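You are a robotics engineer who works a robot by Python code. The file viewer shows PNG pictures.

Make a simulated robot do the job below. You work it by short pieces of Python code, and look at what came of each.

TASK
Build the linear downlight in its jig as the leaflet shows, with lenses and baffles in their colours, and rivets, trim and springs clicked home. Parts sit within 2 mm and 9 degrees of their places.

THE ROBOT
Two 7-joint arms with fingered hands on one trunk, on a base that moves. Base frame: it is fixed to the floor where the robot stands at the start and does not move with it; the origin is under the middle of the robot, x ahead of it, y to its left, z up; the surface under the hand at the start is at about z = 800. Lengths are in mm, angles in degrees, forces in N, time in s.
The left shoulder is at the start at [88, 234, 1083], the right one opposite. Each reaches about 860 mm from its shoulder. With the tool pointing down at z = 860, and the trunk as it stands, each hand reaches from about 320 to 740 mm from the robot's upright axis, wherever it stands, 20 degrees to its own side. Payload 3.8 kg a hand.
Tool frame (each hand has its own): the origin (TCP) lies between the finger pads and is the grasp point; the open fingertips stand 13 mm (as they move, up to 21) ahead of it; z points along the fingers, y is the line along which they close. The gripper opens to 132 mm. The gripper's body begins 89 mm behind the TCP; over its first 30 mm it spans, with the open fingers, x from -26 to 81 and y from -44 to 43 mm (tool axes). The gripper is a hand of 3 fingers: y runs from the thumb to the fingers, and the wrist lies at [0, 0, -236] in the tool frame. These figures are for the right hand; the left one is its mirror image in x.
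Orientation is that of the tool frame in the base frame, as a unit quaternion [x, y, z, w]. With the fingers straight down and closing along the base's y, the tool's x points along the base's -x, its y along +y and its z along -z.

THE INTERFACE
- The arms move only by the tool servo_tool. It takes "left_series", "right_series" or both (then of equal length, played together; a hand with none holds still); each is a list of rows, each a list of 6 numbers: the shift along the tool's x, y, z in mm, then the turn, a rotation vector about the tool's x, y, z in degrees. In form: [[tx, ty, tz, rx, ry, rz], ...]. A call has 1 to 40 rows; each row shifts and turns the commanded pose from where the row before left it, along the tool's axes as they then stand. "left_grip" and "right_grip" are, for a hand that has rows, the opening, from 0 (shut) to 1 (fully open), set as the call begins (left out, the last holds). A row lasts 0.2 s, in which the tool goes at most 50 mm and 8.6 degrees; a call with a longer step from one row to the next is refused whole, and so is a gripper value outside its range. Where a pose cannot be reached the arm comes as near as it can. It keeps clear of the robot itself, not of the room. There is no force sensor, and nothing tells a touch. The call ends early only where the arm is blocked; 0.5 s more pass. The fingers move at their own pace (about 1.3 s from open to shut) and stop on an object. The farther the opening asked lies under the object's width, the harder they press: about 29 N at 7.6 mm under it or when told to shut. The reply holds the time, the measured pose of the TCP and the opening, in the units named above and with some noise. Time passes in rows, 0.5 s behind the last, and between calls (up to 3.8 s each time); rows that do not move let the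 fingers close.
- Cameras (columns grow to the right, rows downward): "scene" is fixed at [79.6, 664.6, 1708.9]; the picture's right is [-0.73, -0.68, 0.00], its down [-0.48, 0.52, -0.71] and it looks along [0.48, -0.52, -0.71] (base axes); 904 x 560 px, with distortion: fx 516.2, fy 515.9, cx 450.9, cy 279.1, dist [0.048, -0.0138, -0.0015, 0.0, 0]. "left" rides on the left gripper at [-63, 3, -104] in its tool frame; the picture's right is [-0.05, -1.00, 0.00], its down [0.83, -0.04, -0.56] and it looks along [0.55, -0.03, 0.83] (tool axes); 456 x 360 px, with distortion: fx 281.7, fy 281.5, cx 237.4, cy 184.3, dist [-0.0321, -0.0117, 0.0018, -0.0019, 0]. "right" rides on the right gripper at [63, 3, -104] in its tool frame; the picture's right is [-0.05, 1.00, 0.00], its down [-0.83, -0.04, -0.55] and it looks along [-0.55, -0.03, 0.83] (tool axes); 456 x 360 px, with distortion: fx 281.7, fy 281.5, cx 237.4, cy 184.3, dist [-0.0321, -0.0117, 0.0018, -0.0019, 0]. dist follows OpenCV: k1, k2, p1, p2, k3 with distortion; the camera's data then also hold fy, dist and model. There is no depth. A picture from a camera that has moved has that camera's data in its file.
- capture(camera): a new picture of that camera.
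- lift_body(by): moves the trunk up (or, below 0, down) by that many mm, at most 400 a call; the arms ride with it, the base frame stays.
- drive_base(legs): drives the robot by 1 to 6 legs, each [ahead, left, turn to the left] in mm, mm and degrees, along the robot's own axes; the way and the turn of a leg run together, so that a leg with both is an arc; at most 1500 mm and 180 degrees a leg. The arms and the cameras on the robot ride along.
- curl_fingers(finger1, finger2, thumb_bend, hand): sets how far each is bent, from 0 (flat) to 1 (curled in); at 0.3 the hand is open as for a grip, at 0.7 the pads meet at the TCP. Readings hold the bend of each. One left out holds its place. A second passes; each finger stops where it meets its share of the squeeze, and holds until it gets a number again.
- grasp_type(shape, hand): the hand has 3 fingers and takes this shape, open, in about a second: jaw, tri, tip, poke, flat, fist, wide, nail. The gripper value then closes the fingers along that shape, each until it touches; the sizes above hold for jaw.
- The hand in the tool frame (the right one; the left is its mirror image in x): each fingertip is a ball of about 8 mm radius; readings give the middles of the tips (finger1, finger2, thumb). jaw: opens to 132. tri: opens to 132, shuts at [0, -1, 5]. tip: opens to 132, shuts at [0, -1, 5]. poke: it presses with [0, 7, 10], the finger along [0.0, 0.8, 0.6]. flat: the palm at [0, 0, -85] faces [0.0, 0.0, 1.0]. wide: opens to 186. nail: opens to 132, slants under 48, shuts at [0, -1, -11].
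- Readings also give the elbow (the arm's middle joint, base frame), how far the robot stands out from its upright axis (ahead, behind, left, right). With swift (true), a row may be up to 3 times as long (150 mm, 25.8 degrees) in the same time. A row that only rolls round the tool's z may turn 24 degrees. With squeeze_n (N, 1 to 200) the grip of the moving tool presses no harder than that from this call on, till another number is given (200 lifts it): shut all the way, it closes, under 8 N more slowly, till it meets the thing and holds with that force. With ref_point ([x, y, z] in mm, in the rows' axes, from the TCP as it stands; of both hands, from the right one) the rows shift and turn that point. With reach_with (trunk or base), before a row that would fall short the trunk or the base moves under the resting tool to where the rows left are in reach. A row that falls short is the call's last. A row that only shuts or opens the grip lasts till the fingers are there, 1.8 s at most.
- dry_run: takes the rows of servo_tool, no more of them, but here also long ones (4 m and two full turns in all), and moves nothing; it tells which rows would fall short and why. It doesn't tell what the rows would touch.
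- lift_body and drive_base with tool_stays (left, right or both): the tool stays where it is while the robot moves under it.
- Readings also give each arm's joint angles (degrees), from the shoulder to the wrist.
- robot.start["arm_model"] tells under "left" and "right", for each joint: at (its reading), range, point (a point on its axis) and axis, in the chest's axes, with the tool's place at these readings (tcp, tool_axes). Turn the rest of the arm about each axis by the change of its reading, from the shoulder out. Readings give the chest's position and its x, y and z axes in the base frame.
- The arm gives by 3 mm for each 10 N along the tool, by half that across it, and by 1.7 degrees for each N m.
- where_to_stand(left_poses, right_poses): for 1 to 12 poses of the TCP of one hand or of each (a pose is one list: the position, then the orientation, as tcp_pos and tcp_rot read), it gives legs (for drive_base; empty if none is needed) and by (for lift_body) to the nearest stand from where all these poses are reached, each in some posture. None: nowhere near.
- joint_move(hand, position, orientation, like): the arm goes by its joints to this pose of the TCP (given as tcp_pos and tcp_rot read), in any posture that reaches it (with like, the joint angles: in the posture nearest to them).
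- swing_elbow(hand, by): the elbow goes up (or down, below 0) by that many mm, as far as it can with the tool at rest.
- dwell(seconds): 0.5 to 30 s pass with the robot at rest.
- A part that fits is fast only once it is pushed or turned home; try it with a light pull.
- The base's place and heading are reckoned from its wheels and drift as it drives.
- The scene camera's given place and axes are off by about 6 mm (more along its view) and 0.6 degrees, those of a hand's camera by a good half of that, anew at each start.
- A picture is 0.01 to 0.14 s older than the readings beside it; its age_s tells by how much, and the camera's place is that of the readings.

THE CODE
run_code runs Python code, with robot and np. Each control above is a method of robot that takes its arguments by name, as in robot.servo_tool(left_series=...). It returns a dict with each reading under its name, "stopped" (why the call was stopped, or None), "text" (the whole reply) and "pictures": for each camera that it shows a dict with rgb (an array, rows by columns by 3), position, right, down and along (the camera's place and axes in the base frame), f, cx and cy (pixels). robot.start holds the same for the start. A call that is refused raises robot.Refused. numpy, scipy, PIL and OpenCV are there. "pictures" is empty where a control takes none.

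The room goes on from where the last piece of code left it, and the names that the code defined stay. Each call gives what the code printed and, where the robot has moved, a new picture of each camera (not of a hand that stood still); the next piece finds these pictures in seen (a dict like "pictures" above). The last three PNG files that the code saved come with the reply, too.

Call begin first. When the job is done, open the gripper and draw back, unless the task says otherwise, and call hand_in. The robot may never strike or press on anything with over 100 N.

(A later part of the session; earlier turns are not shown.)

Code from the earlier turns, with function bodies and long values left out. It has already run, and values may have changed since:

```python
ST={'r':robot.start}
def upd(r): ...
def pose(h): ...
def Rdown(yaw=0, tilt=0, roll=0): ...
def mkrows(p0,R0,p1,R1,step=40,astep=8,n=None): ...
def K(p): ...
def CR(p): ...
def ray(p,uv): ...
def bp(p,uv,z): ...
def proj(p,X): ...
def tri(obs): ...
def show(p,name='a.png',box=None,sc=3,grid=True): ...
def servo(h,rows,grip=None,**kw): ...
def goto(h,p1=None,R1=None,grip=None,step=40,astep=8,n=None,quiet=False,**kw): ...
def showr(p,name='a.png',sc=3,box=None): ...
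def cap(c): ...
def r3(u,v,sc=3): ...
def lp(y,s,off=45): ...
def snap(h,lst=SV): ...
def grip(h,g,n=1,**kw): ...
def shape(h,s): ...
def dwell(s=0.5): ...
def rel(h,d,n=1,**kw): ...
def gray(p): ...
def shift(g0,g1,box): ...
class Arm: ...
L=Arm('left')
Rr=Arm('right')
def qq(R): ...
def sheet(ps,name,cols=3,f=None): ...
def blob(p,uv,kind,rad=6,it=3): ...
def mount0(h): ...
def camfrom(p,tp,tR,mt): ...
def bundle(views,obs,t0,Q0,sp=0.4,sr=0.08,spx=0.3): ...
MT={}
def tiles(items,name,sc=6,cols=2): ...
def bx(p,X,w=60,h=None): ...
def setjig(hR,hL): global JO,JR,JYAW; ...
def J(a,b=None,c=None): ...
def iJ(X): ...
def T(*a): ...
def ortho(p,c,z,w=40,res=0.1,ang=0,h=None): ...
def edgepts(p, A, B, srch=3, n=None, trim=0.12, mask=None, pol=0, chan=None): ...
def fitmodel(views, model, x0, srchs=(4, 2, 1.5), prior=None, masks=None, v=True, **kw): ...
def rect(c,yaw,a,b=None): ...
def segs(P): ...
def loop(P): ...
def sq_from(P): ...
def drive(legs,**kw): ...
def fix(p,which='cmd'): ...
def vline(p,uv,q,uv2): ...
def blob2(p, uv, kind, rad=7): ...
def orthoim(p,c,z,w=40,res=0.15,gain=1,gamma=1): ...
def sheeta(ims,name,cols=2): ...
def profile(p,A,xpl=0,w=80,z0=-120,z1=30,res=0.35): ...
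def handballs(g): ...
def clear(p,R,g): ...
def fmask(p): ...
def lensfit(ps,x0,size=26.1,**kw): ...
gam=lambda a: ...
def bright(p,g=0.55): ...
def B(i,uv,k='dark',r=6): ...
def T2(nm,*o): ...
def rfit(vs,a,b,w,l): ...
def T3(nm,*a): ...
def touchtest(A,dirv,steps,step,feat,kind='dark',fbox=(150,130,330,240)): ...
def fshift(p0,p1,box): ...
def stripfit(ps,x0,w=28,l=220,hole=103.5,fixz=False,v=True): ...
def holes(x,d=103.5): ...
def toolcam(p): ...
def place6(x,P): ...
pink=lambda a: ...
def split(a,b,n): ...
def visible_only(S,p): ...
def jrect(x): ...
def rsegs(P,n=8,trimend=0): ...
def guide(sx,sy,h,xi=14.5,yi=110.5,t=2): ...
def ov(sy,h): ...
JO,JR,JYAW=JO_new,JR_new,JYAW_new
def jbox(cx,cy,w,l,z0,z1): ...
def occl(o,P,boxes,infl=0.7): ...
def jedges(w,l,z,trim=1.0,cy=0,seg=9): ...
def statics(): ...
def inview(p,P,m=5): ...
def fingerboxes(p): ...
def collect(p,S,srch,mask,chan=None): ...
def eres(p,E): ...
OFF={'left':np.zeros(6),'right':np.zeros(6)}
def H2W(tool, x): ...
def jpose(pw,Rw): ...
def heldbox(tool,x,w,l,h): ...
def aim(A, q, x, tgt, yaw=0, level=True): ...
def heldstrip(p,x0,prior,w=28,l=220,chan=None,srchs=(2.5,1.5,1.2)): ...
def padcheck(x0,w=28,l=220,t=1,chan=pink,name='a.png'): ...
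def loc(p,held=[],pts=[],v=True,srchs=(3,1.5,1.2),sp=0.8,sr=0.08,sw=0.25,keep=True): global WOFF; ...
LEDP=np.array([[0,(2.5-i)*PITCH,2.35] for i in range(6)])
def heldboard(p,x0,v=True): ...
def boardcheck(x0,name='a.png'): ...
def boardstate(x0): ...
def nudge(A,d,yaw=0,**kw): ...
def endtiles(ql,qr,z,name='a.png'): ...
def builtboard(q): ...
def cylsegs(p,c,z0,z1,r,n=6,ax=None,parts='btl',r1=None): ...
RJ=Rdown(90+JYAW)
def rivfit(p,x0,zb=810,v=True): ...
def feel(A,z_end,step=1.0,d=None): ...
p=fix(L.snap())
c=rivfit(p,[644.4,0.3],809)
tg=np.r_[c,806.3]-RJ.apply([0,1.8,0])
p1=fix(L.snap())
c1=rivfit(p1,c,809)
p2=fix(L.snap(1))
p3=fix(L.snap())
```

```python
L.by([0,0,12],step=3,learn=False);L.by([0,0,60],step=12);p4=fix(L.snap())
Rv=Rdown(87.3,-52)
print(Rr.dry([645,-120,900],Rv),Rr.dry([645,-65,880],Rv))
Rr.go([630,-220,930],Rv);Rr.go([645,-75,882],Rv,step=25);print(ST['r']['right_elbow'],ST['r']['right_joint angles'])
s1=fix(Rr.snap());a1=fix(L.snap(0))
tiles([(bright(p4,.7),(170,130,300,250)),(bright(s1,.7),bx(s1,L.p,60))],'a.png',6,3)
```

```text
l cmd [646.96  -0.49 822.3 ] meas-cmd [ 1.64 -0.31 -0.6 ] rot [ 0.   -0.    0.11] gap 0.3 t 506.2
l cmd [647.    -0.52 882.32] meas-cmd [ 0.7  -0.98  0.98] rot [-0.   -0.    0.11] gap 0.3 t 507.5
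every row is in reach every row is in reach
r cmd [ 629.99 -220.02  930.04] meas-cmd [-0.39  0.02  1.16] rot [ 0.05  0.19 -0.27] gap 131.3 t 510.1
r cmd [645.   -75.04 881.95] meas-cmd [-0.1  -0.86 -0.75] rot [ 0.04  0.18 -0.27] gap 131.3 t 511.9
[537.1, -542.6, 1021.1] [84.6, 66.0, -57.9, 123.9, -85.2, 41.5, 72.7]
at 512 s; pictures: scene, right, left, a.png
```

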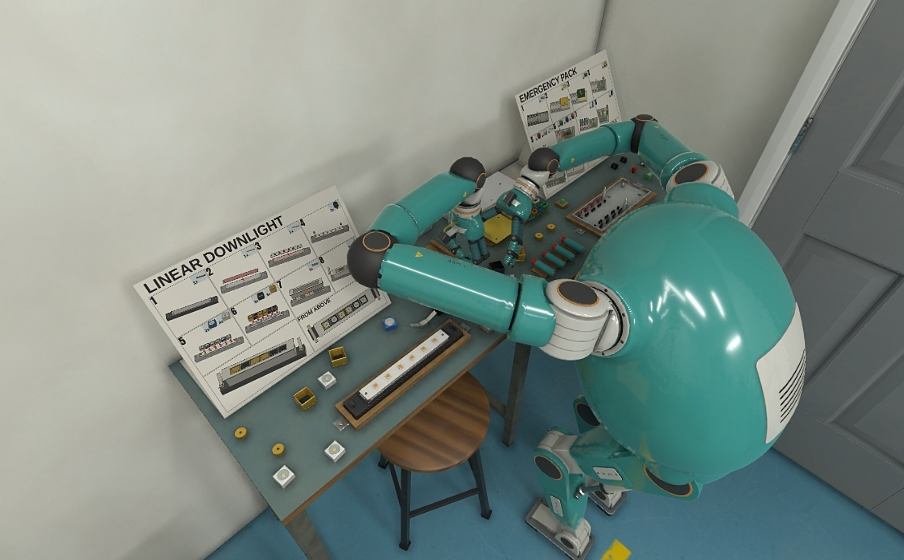

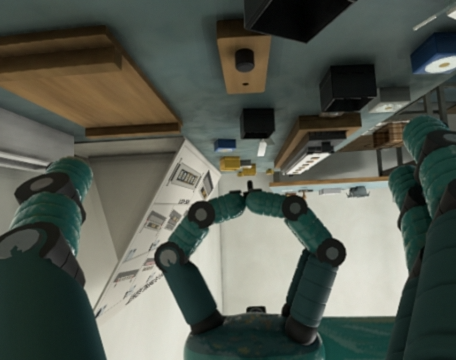

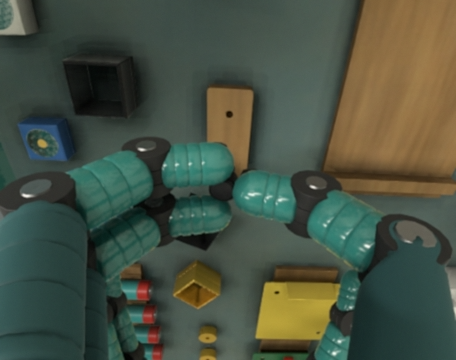

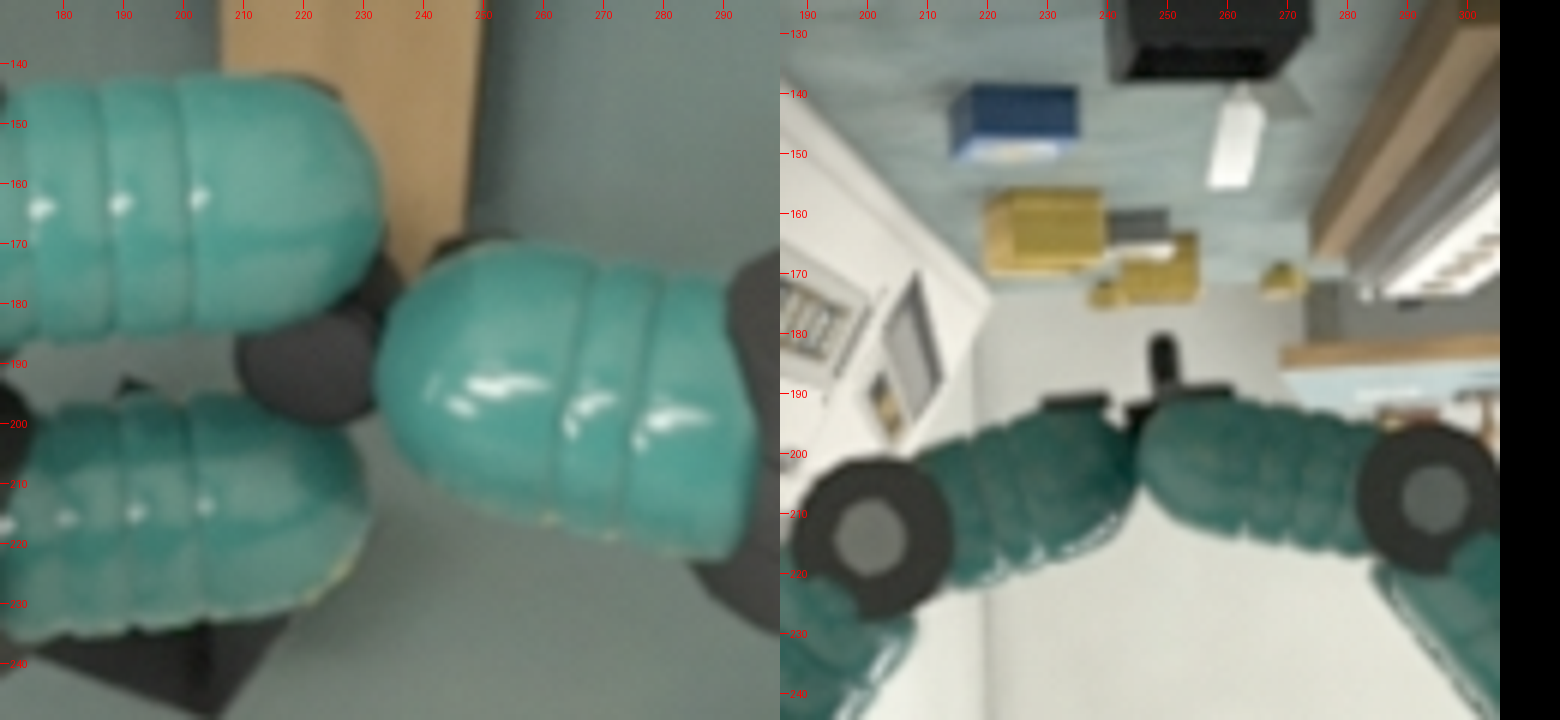

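```python
SS=[(s1,a1)]
p0=L.p.copy()
for yw in (45,-3,135,177):
    L.go(p0,Rdown(yw),q=True);a=fix(L.snap());SS.append((fix(Rr.snap(0)),a))
L.go(p0,RJ)
def pinmodel(x,a): 
    top=a['cmd'][0]+a['cmd'][1].apply([x[0],x[1],-3]);tip=a['cmd'][0]+a['cmd'][1].apply([x[2],x[3],x[4]]);return top,tip
tiles([(bright(s,.7),bx(s,a['cmd'][0],22),[np.array(pinmodel([0,2,0,2,5],a))]) for s,a in SS],'a.png',14,3)
```

```text
l cmd [647.    -0.52 882.32] meas-cmd [ 0.6  -0.48 -0.02] rot [0.24 0.08 0.19] gap 0.3 t 525.8
at 526 s; pictures: scene, a.png
```

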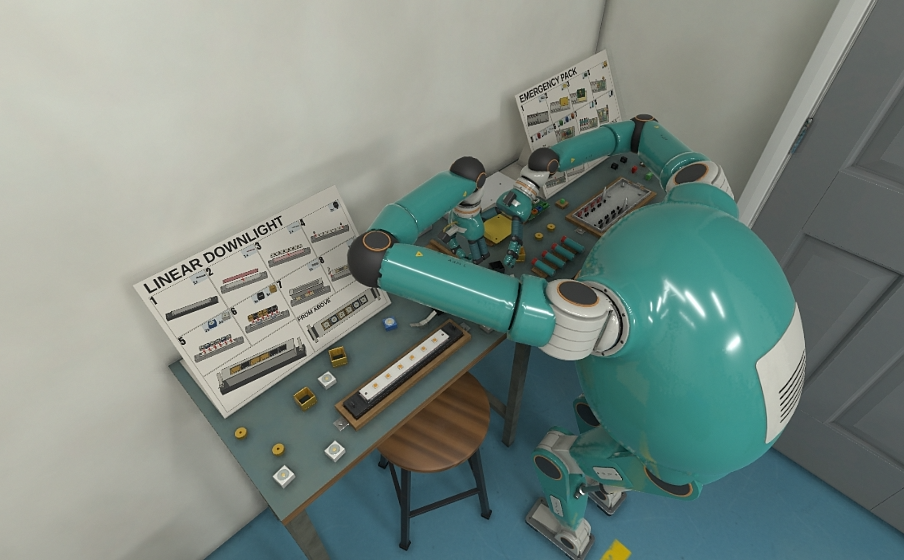

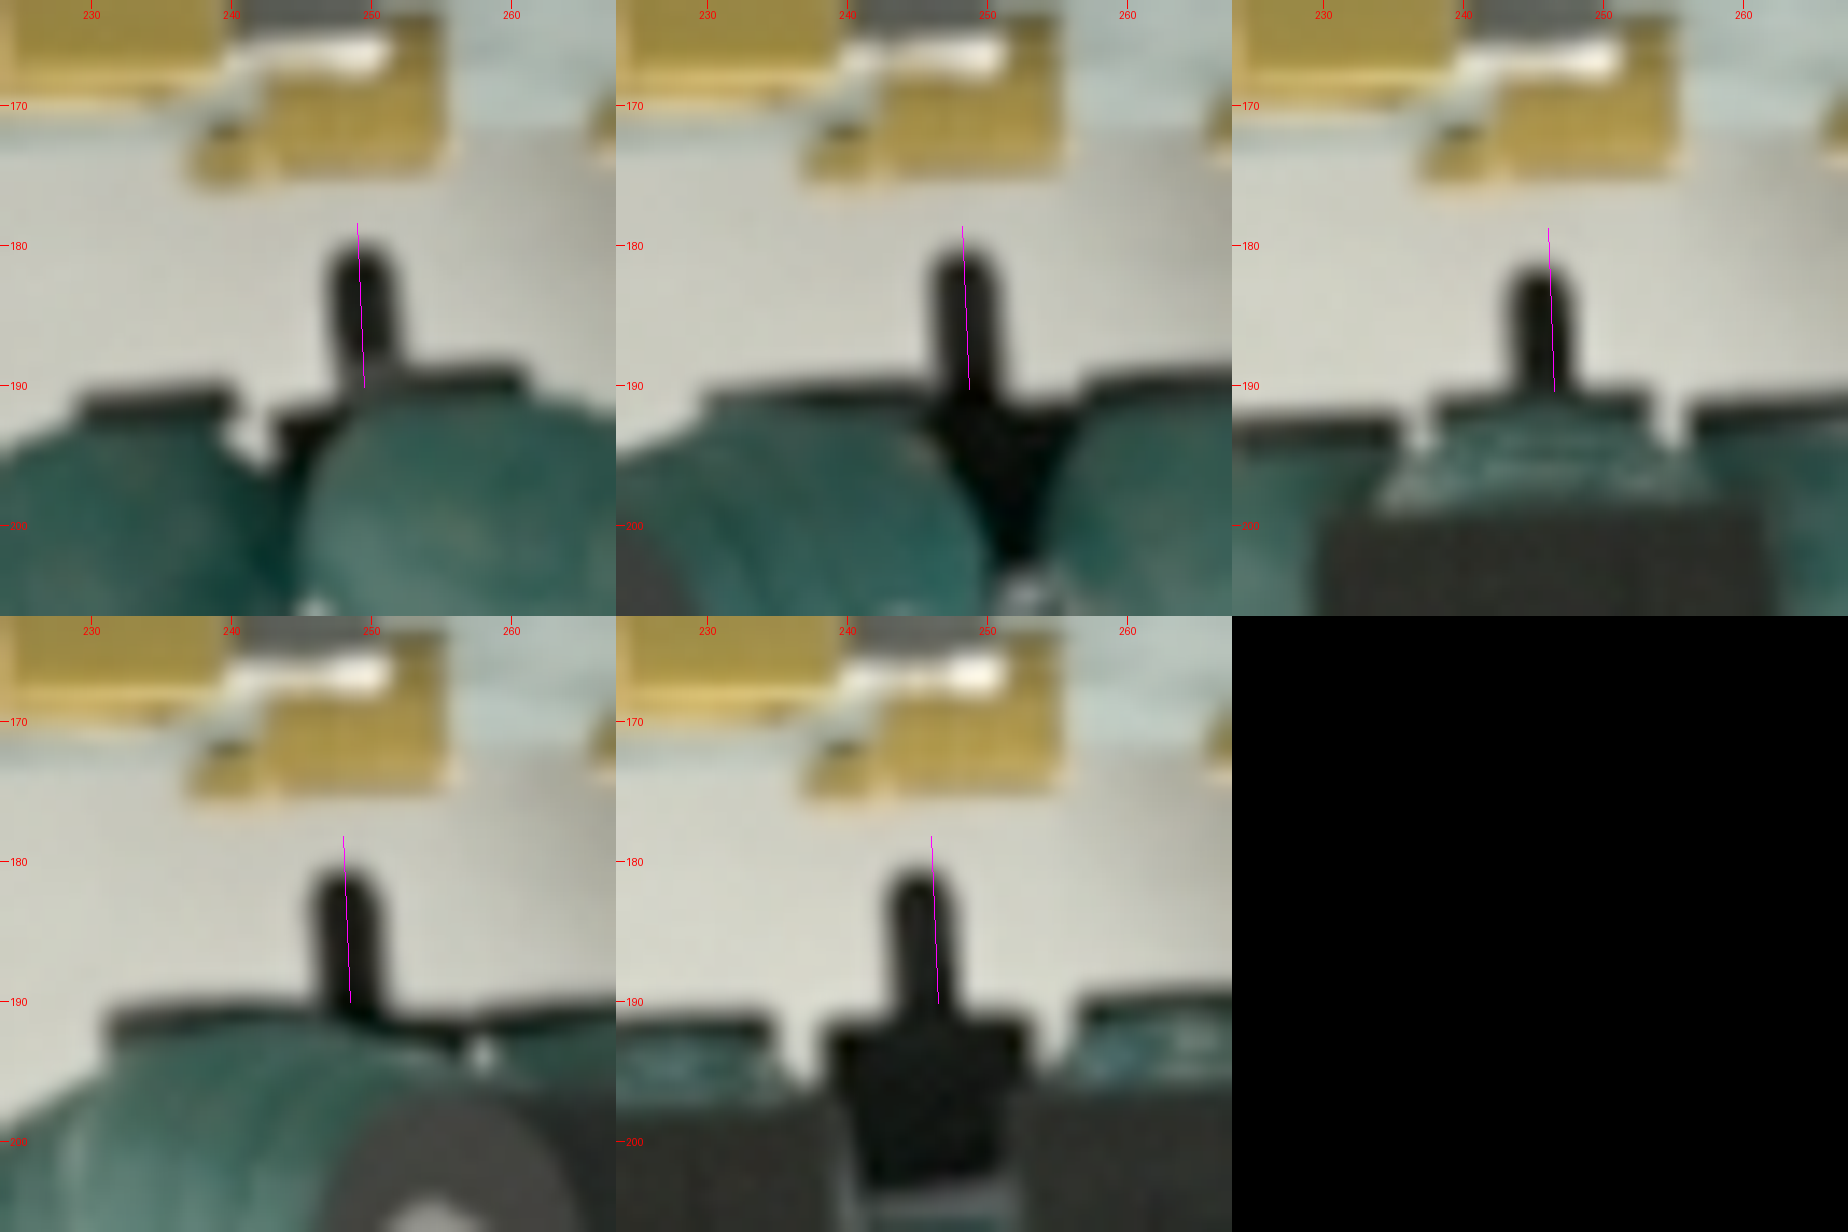

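```python
PIN=np.array([0.05,2.7,4.2]);BOARD=np.array([0.32,-0.3,2.65,0.02,0,0])
def ledpts(p,idx=range(6),held=[]):
    h=p['hand'];q=camfrom(p,p['cmd'][0]+OFF[h][:3],p['cmd'][1],MT[h]);m=fmask(p);o=[]
    for i in idx:
        X=J(place6(BOARD,LEDP[i]))
        if not inview(q,X,14)[0] or occl(q['position'],X,held)[0]:continue
        uv=proj(q,X);rad=max(7,1900/np.linalg.norm(X-q['position']))
        if m[max(0,int(uv[1]-rad*.7)):int(uv[1]+rad*.7),max(0,int(uv[0]-rad*.7)):int(uv[0]+rad*.7)].any():continue
        b=blob2(p,uv,'orange',rad)
        if np.linalg.norm(b-uv)<4:o.append((X,b))
    return o
def holeW(s): return J(0.15,s*103.45-0.15,2.65)
def pinstate(H):
    p=fix(L.snap());ql=loc(p,pts=ledpts(p),v=False);OFF['left']=ql['off']*[1,1,0.5,0,0,1]
    tip=ql['tool'][0]+ql['tool'][1].apply(PIN);d=iJ(tip)-iJ(H);print('pin tip - hole',d,'off',ql['off']);return ql,d
H=holeW(-1)
L.go(H+[0,0,45]-RJ.apply(PIN),RJ,step=25)
Rv=Rdown(90+JYAW,-35);tg=J(0,-150,22);print(Rr.dry(tg,Rv))
Rr.go(tg+[0,-40,30],Rv,step=25);Rr.go(tg+[0,-15,5],Rv,step=15);print(ST['r']['right_elbow'],ST['r']['left_elbow'])
L.go(H+[0,0,8]-RJ.apply(PIN),RJ,step=12)
ql,d=pinstate(H);qr=loc(fix(Rr.snap(0)));OFF['right']=qr['off']
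def pinview(ql,qr,H,name='a.png'):
    tip=ql['tool'][0]+ql['tool'][1].apply(PIN)
    tiles([(bright(qr,.7),bx(qr,H+[0,0,5],30),[np.array([H,H+[0,0,15]]),tip]),(bright(ql,.7),bx(ql,H+[0,0,5],30),[np.array([H,H+[0,0,15]])])],name,12)
pinview(ql,qr,H)
```

```text
l cmd [566.19 164.76 883.55] meas-cmd [0.31 0.14 1.25] rot [ 0.23 -0.09  0.35] gap 0.2 t 527.8
every row is in reach
r cmd [561.16  78.46 883.65] meas-cmd [ 1.04 -0.16  0.25] rot [-0.03  0.   -0.19] gap 131.3 t 529.6
r cmd [561.18 103.4  858.7 ] meas-cmd [ 1.12 -1.3   0.2 ] rot [-0.01 -0.03 -0.11] gap 131.3 t 530.6
[625.6, -322.7, 1033.8] [441.4, 433.0, 1154.5]
l cmd [566.17 164.7  846.49] meas-cmd [ 0.23  0.2  -0.79] rot [0.24 0.07 0.34] gap 0.2 t 531.8
pin tip - hole [-0.03 -0.94  8.06] off [-0.07 -0.9   0.06  0.02  0.04  0.03]
loc r [ 0.67 -0.12 -1.08 -0.01 -0.   -0.09] wood [-0.35 -0.36 -0.05] sd [0.15 0.24 0.15] n 289 med 0.09
at 532 s; pictures: scene, right, left, a.png
```

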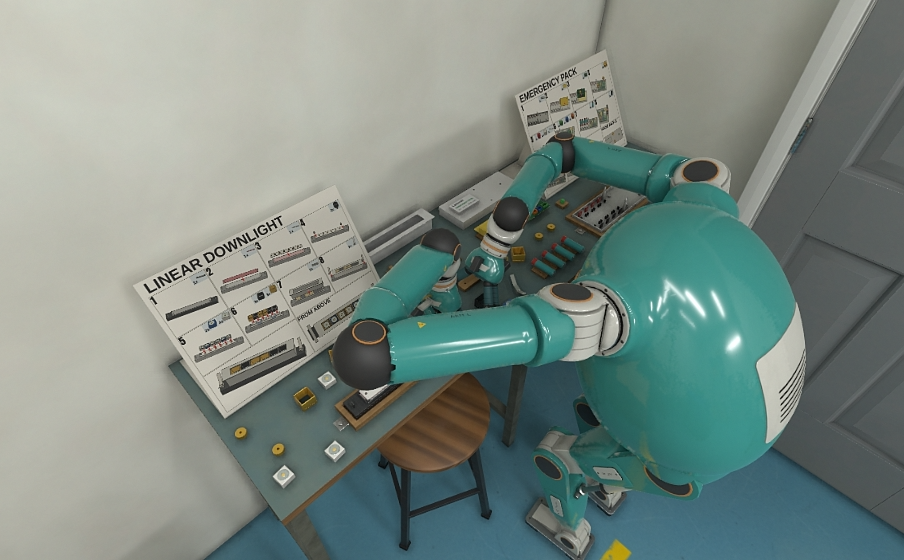

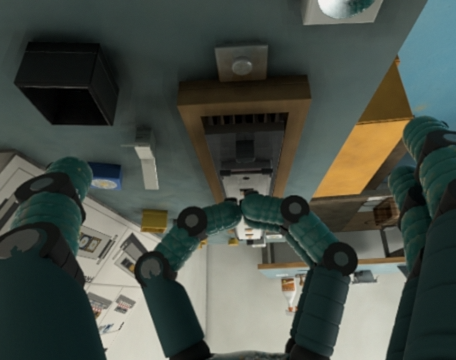

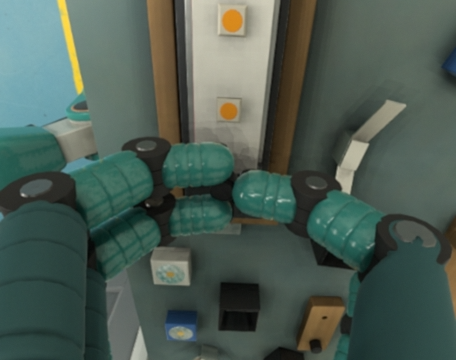

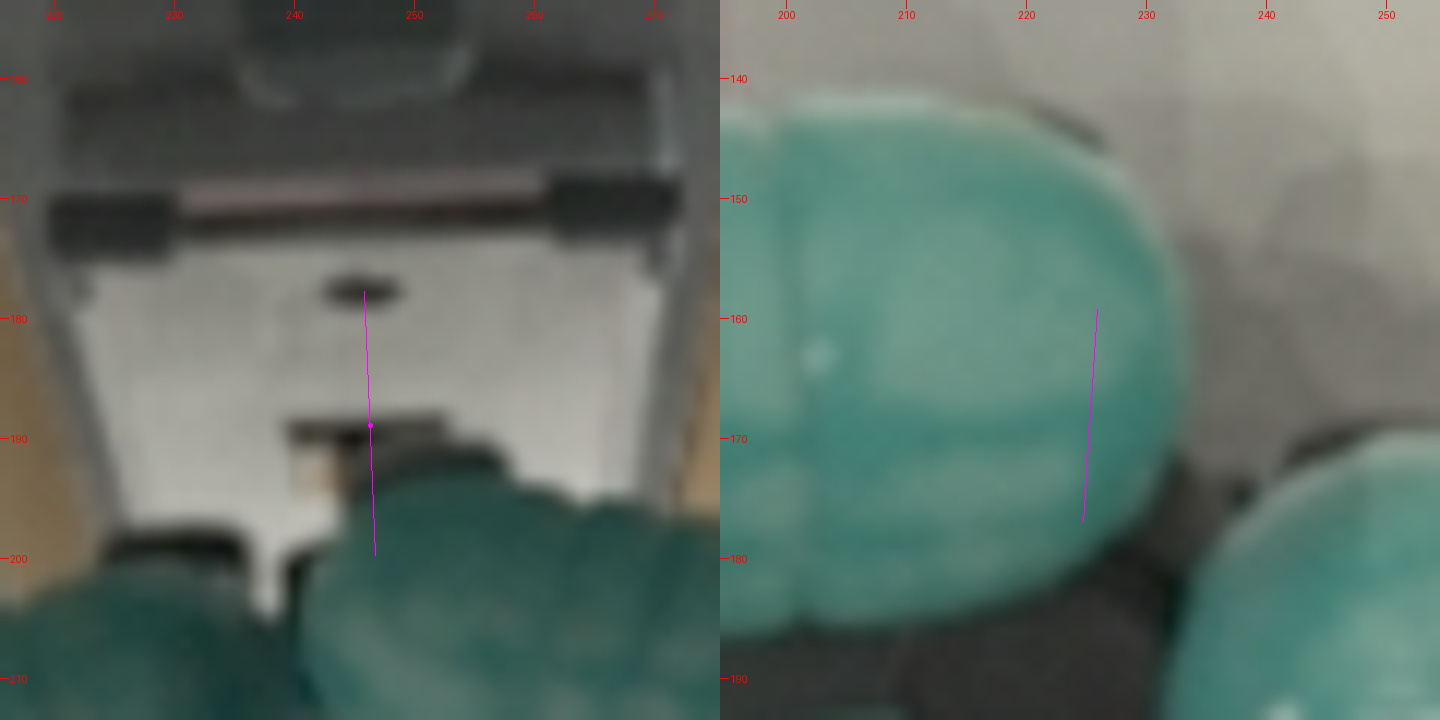

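```python
def headuv(p):
    # lower edge and left edge of the head's top face between the fingers
    g=p['rgb'].astype(float);s=g[...,1]-g[...,0]
    col=s[192:206,220:226].mean(1);row=g[187:192,203:216].mean((0,2))
    k=np.argmax(np.diff(col));return round(192+k+0.5,1)
nudge(L,[-d[0],-d[1],1.6-d[2]],step=4);ql,d=pinstate(H)
for i in range(3):
    if np.hypot(d[0],d[1])<0.4:break
    nudge(L,[-d[0]*.8,-d[1]*.8,0]);ql,d=pinstate(H)
Q=[ql];qr=loc(fix(Rr.snap(0)),v=False);pinview(ql,qr,H)
for i in range(3):
    nudge(L,[0,0,-2]);ql,d=pinstate(H);Q.append(ql)
qr=loc(fix(Rr.snap(0)),v=False);pinview(ql,qr,H,'b.png')
tiles([(bright(q,.6),(195,165,255,215)) for q in Q],'c.png',8,4)
```

```text
pin tip - hole [-0.41 -0.47  1.12] off [-0.5  -1.35 -0.42  0.04  0.04  0.07]
pin tip - hole [0.3  0.27 1.13] off [-0.1  -1.01 -0.41  0.05  0.04  0.1 ]
pin tip - hole [0.3  0.23 1.14] off [ 0.15 -0.84 -0.4   0.05  0.04  0.1 ]
pin tip - hole [ 0.32  0.16 -0.87] off [ 0.17 -0.92 -0.41  0.06  0.03  0.09]
pin tip - hole [ 0.42  0.24 -2.3 ] off [ 0.27 -0.84  0.16  0.05  0.05  0.09]
pin tip - hole [ 0.31  0.15 -4.88] off [ 0.15 -0.92 -0.42  0.05  0.04  0.08]
at 538 s; pictures: scene, left, a.png, b.png, c.png
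```

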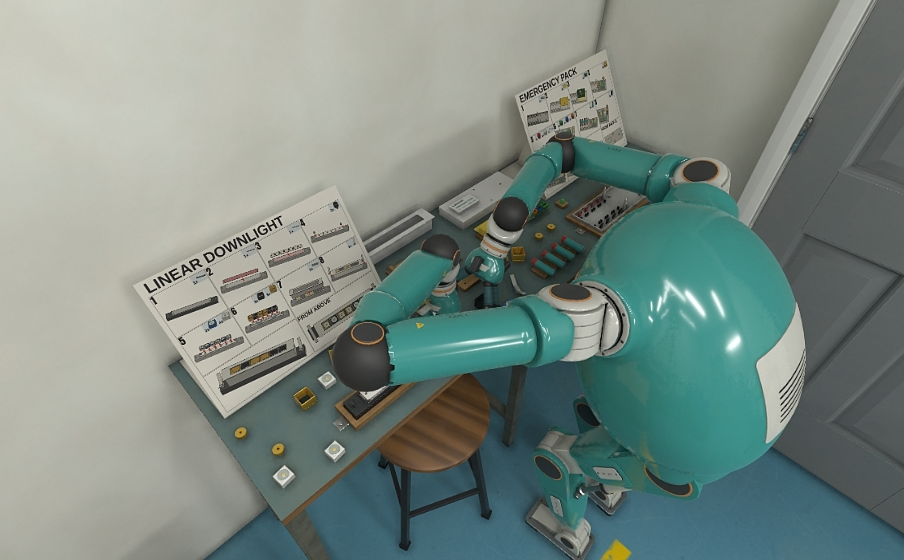

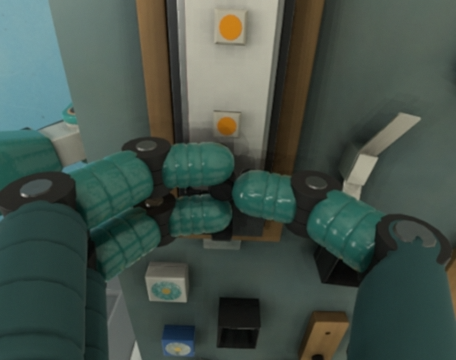

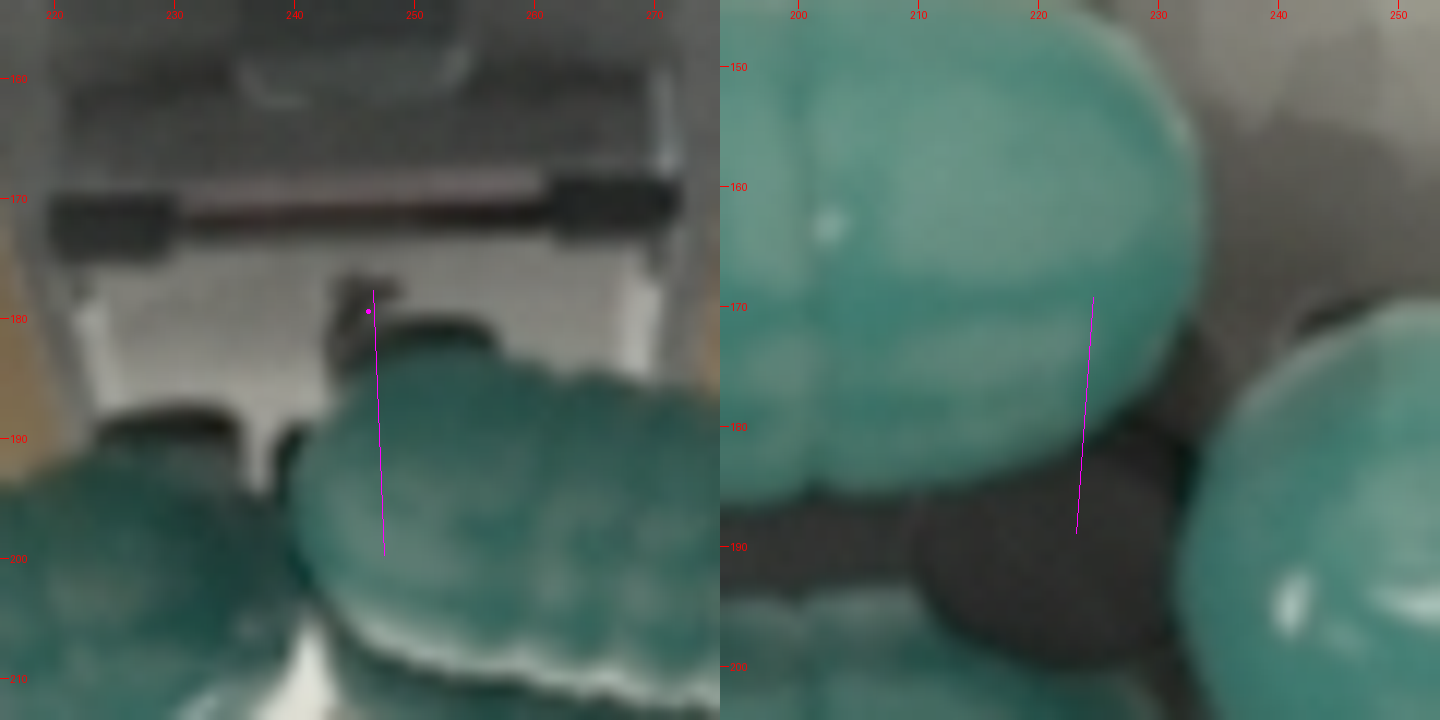

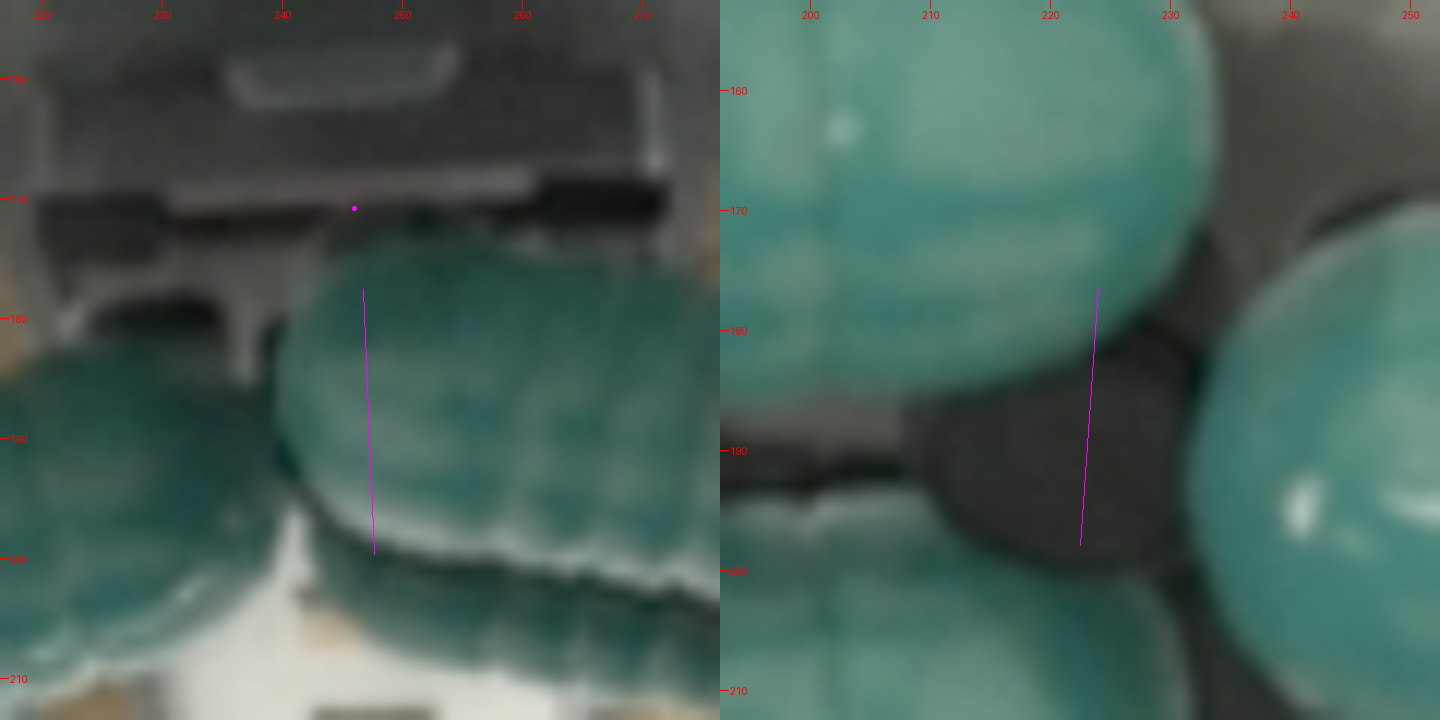

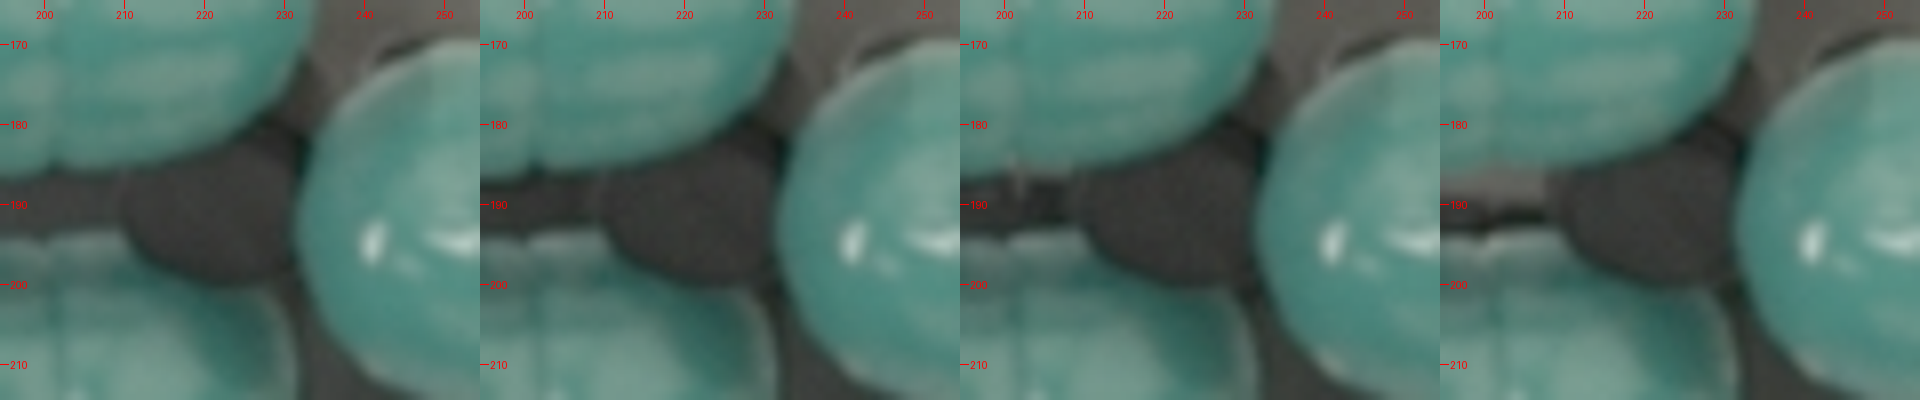

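```python
nudge(L,[0,0,-1.5]);ql,d=pinstate(H);q1=ql
L.grip(12,n=3);L.by([0,0,14],step=4,learn=False);L.by([0,0,12])
def rivheight(q,H,h0=0.5):
    x=fitmodel([q],lambda x,p:cylsegs(p,x[:2],H[2]+x[2],H[2]+x[2]+7.7,5.35,4,parts='tl'),[H[0],H[1],h0],srchs=(4,2,1.5),prior=[1,0.05,5],v=False)
    print('rivet',iJ([x[0],x[1],H[2]])-iJ(H),'gap under head',round(x[2],2));return x
qr=loc(fix(Rr.snap()),v=False);x=rivheight(qr,H,1.5)
def rivov(p,H,g=0): return [np.array(s) for s in cylsegs(p,H[:2],H[2]+g,H[2]+g+7.7,5.35,4)]
tiles([(bright(q1,.6),(195,160,255,220)),(bright(qr,.7),bx(qr,H+[0,0,5],30),rivov(qr,H))],'a.png',12)
```

```text
pin tip - hole [ 0.26  0.13 -5.95] off [ 0.11 -0.94  0.02  0.07  0.03  0.08]
gap 13.5 [[-11.9, 13.9, -11.3], [12.4, 13.5, -11.4], [0.0, -16.3, -12.4]]
l cmd [566.35 165.8  846.53] meas-cmd [ 1.05 -1.2  -1.53] rot [ 0.32 -0.01  0.34] gap 11.2 t 541.8
l cmd [566.31 165.75 858.52] meas-cmd [ 0.09 -0.35 -0.62] rot [ 0.31 -0.01  0.33] gap 11.2 t 542.5
rivet [0.06 0.01 0.  ] gap under head 0.52
at 543 s; pictures: scene, left, a.png
```

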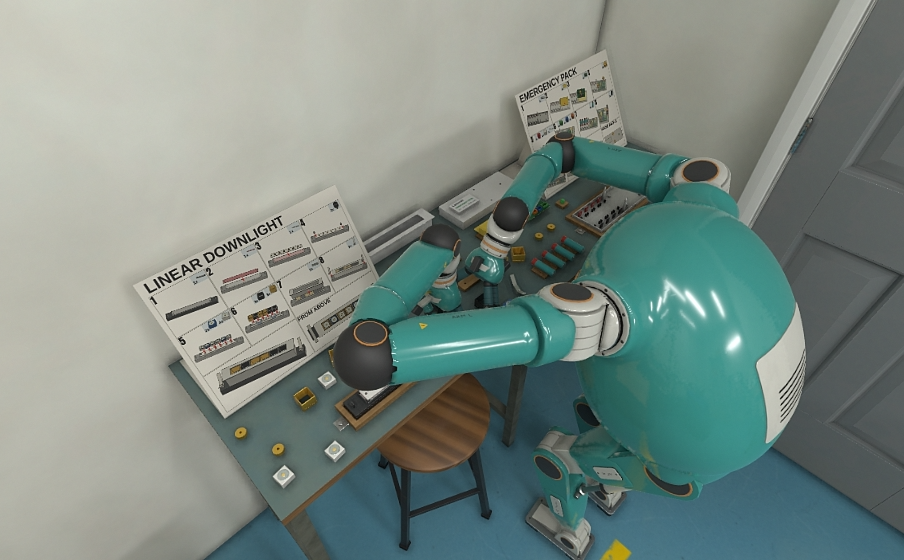

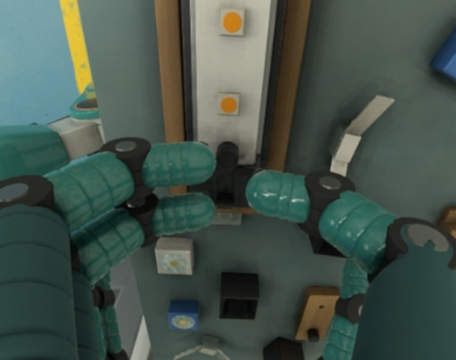

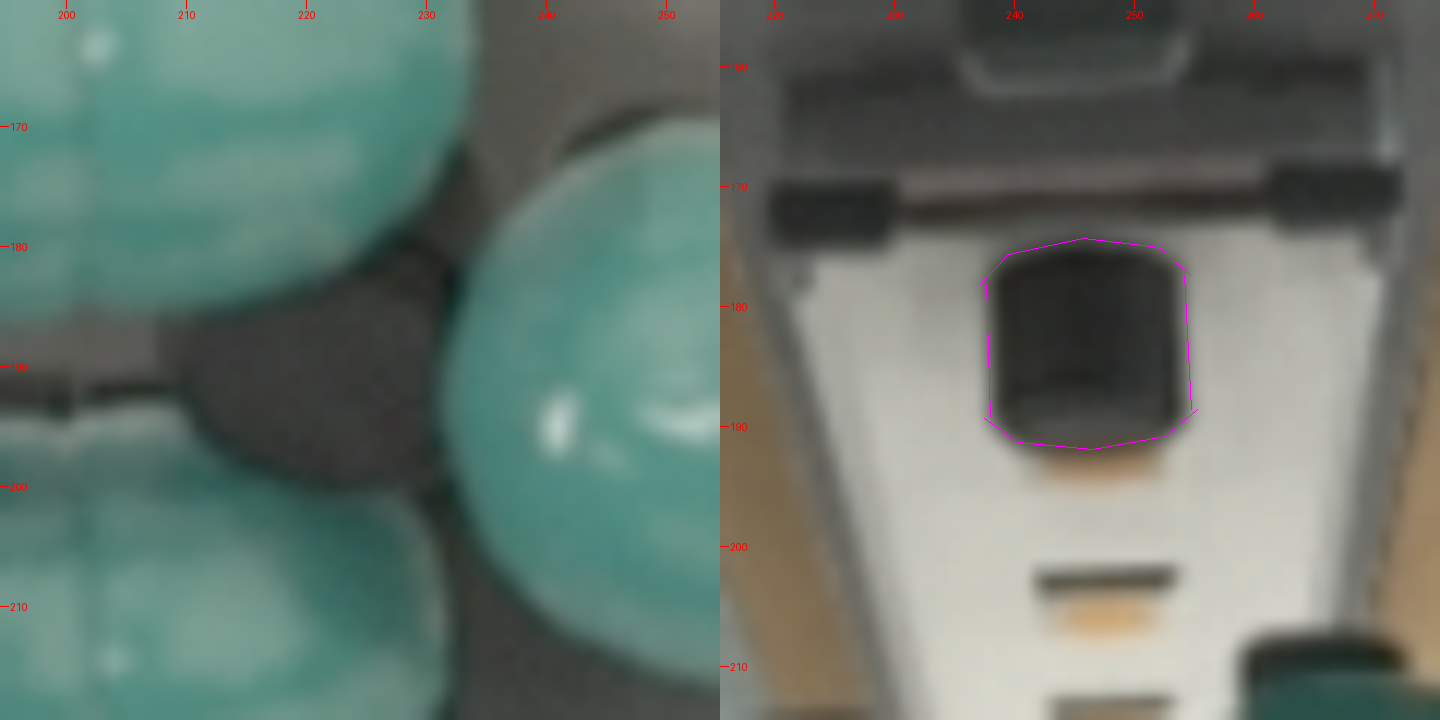

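```python
L.grip(6,n=3);tp=ST['r']['left_fingertips'][2]
def press(A,zc,depths,watch=None,step=1.5):
    out=[]
    for dd in depths:
        r=A.go([A.p[0],A.p[1],zc-dd],learn=False,q=True,step=step);dwell(0.5);m=pose(A.h)[0]
        print('depth',dd,'cmd z',round(A.p[2],1),'meas-cmd',m-A.p,'~N',round((m[2]-A.p[2])/0.3),'tips',ST['r'][A.h+'_fingertips'],r.get('stopped'))
        if watch: out.append(watch())
        if r.get('stopped'):break
    return out
top=H+[0,0,8.2];thumb=np.array([0,-11.0,-3.7])
tg=top-RJ.apply(thumb)-OFF['left'][:3]*[1,1,0]
L.go(tg+[0,0,8],RJ,step=6);L.go(tg+[0,0,1.5],RJ,step=3)
W=press(L,tg[2],[-0.5,1.5,3,4.5,6,7.5],lambda:fix(Rr.snap(0)))
L.go(tg+[0,0,18],RJ,step=4,learn=False)
qr2=loc(fix(Rr.snap()),v=False);x=rivheight(qr2,H,0.5)
tiles([(bright(q,.7),(215,155,275,215)) for q in [qr]+W+[qr2]],'a.png',8,4)
```

```text
gap 6.4 [[-11.8, 11.4, -10.5], [11.9, 10.6, -11.3], [-0.1, -11.4, -12.2]]
l cmd [552.4  166.27 846.85] meas-cmd [-0.2  -0.47  0.35] rot [0.32 0.15 0.35] gap 6.4 t 545.1
l cmd [552.42 166.27 840.33] meas-cmd [ 0.28 -0.07  0.17] rot [0.32 0.15 0.34] gap 6.4 t 546.0
depth -0.5 cmd z 839.3 meas-cmd [0.48 0.13 1.01] ~N 3 tips [[-11.8, 11.4, -10.5], [11.9, 10.6, -11.3], [-0.6, -11.3, -12.8]] None
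depth 1.5 cmd z 837.3 meas-cmd [ 0.38 -0.37  3.51] ~N 12 tips [[-11.8, 11.4, -10.5], [11.9, 10.6, -11.3], [0.2, -10.6, -13.6]] None
depth 3 cmd z 835.8 meas-cmd [ 0.48 -0.47  4.91] ~N 16 tips [[-11.8, 11.4, -10.5], [11.9, 10.6, -11.3], [0.2, -10.6, -13.6]] None
depth 4.5 cmd z 834.3 meas-cmd [0.98 0.13 3.91] ~N 13 tips [[-11.8, 11.4, -10.5], [11.9, 10.6, -11.3], [0.2, -10.6, -13.6]] None
depth 6 cmd z 832.8 meas-cmd [0.68 0.03 5.31] ~N 18 tips [[-11.8, 11.4, -10.5], [11.9, 10.6, -11.3], [0.2, -10.6, -13.6]] None
depth 7.5 cmd z 831.3 meas-cmd [ 1.68 -0.37  7.81] ~N 26 tips [[-11.8, 11.4, -10.5], [11.9, 10.6, -11.3], [-0.2, -11.2, -14.1]] None
l cmd [552.39 166.29 856.79] meas-cmd [ 0.11 -0.19 -0.19] rot [0.25 0.08 0.27] gap 6.6 t 554.1
rivet [-0.03  0.    0.  ] gap under head 1.04
at 555 s; pictures: scene, left, a.png
```

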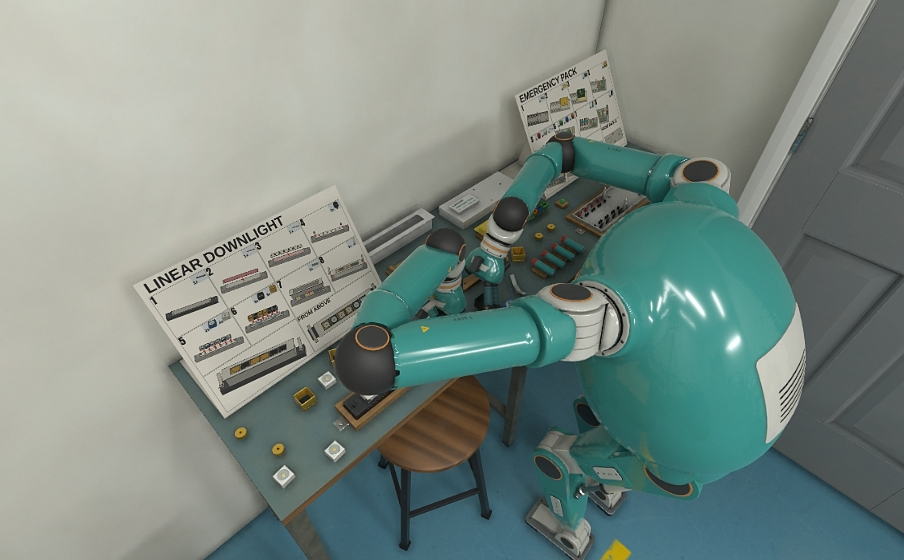

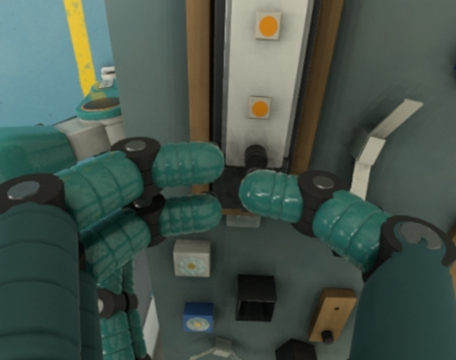

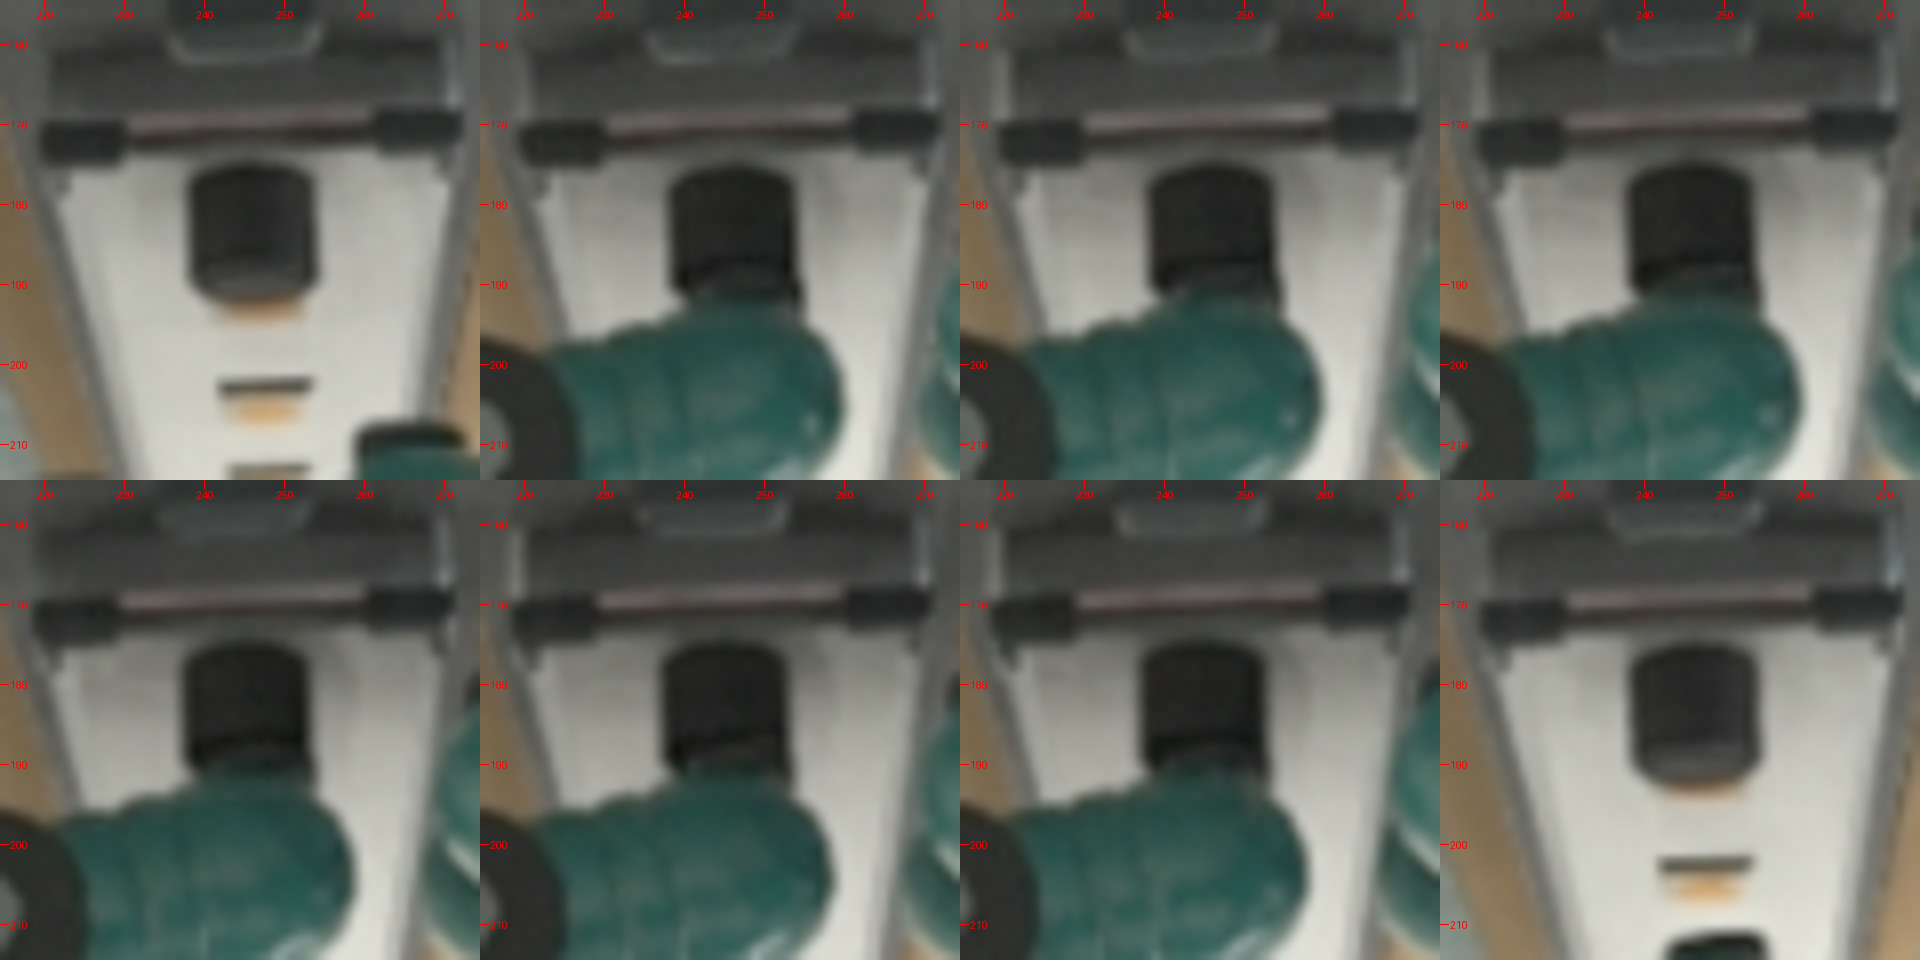

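```python
def pulltest(H,lift=3):
    L.grip(11,n=3);tg=H+[0,0,-2.7+1.0]-RJ.apply([0,2.3,0])
    L.go(tg+[0,0,14],RJ,step=8);p=fix(L.snap());ql=loc(p,pts=ledpts(p),v=False);o=ql['off'][:3];OFF['left']=ql['off']*[1,1,0.5,0,0,1]
    tg=tg-o*[1,1,0.5];L.go(tg+[0,0,5],RJ,step=5,learn=False);L.go(tg,RJ,step=2.5,learn=False)
    a0=fix(L.snap());L.grip(0,n=6,squeeze_n=3);a1=fix(L.snap());b1=fix(Rr.snap(0))
    L.by([0,0,lift],step=1.5,learn=False);a2=fix(L.snap());b2=fix(Rr.snap(0))
    return tg,[a0,a1,a2],[b1,b2]
tg,A_,B_=pulltest(H)
tiles([(bright(q,.6),(195,160,255,220)) for q in A_]+[(bright(q,.7),(215,155,275,215)) for q in B_],'a.png',10,3)
```

```text
gap 10.0 [[-11.6, 13.3, -11.0], [12.1, 13.3, -11.1], [0.5, -14.9, -11.5]]
l cmd [565.78 164.67 846.57] meas-cmd [ 0.42 -0.67 -1.37] rot [0.25 0.08 0.26] gap 10.0 t 556.6
l cmd [566.08 165.2  837.91] meas-cmd [ 0.02 -1.2  -0.21] rot [0.25 0.08 0.27] gap 10.0 t 558.0
l cmd [566.08 165.2  832.91] meas-cmd [-0.68 -0.3  -1.21] rot [ 0.32 -0.01  0.27] gap 10.4 t 558.6
gap 0.6 [[-11.8, 7.2, -10.9], [12.5, 7.4, -10.8], [0.0, -9.4, -12.2]]
l cmd [566.08 165.2  835.91] meas-cmd [ 0.42 -1.5  -2.41] rot [0.25 0.08 0.27] gap 0.2 t 561.7
at 562 s; pictures: scene, left, a.png
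```

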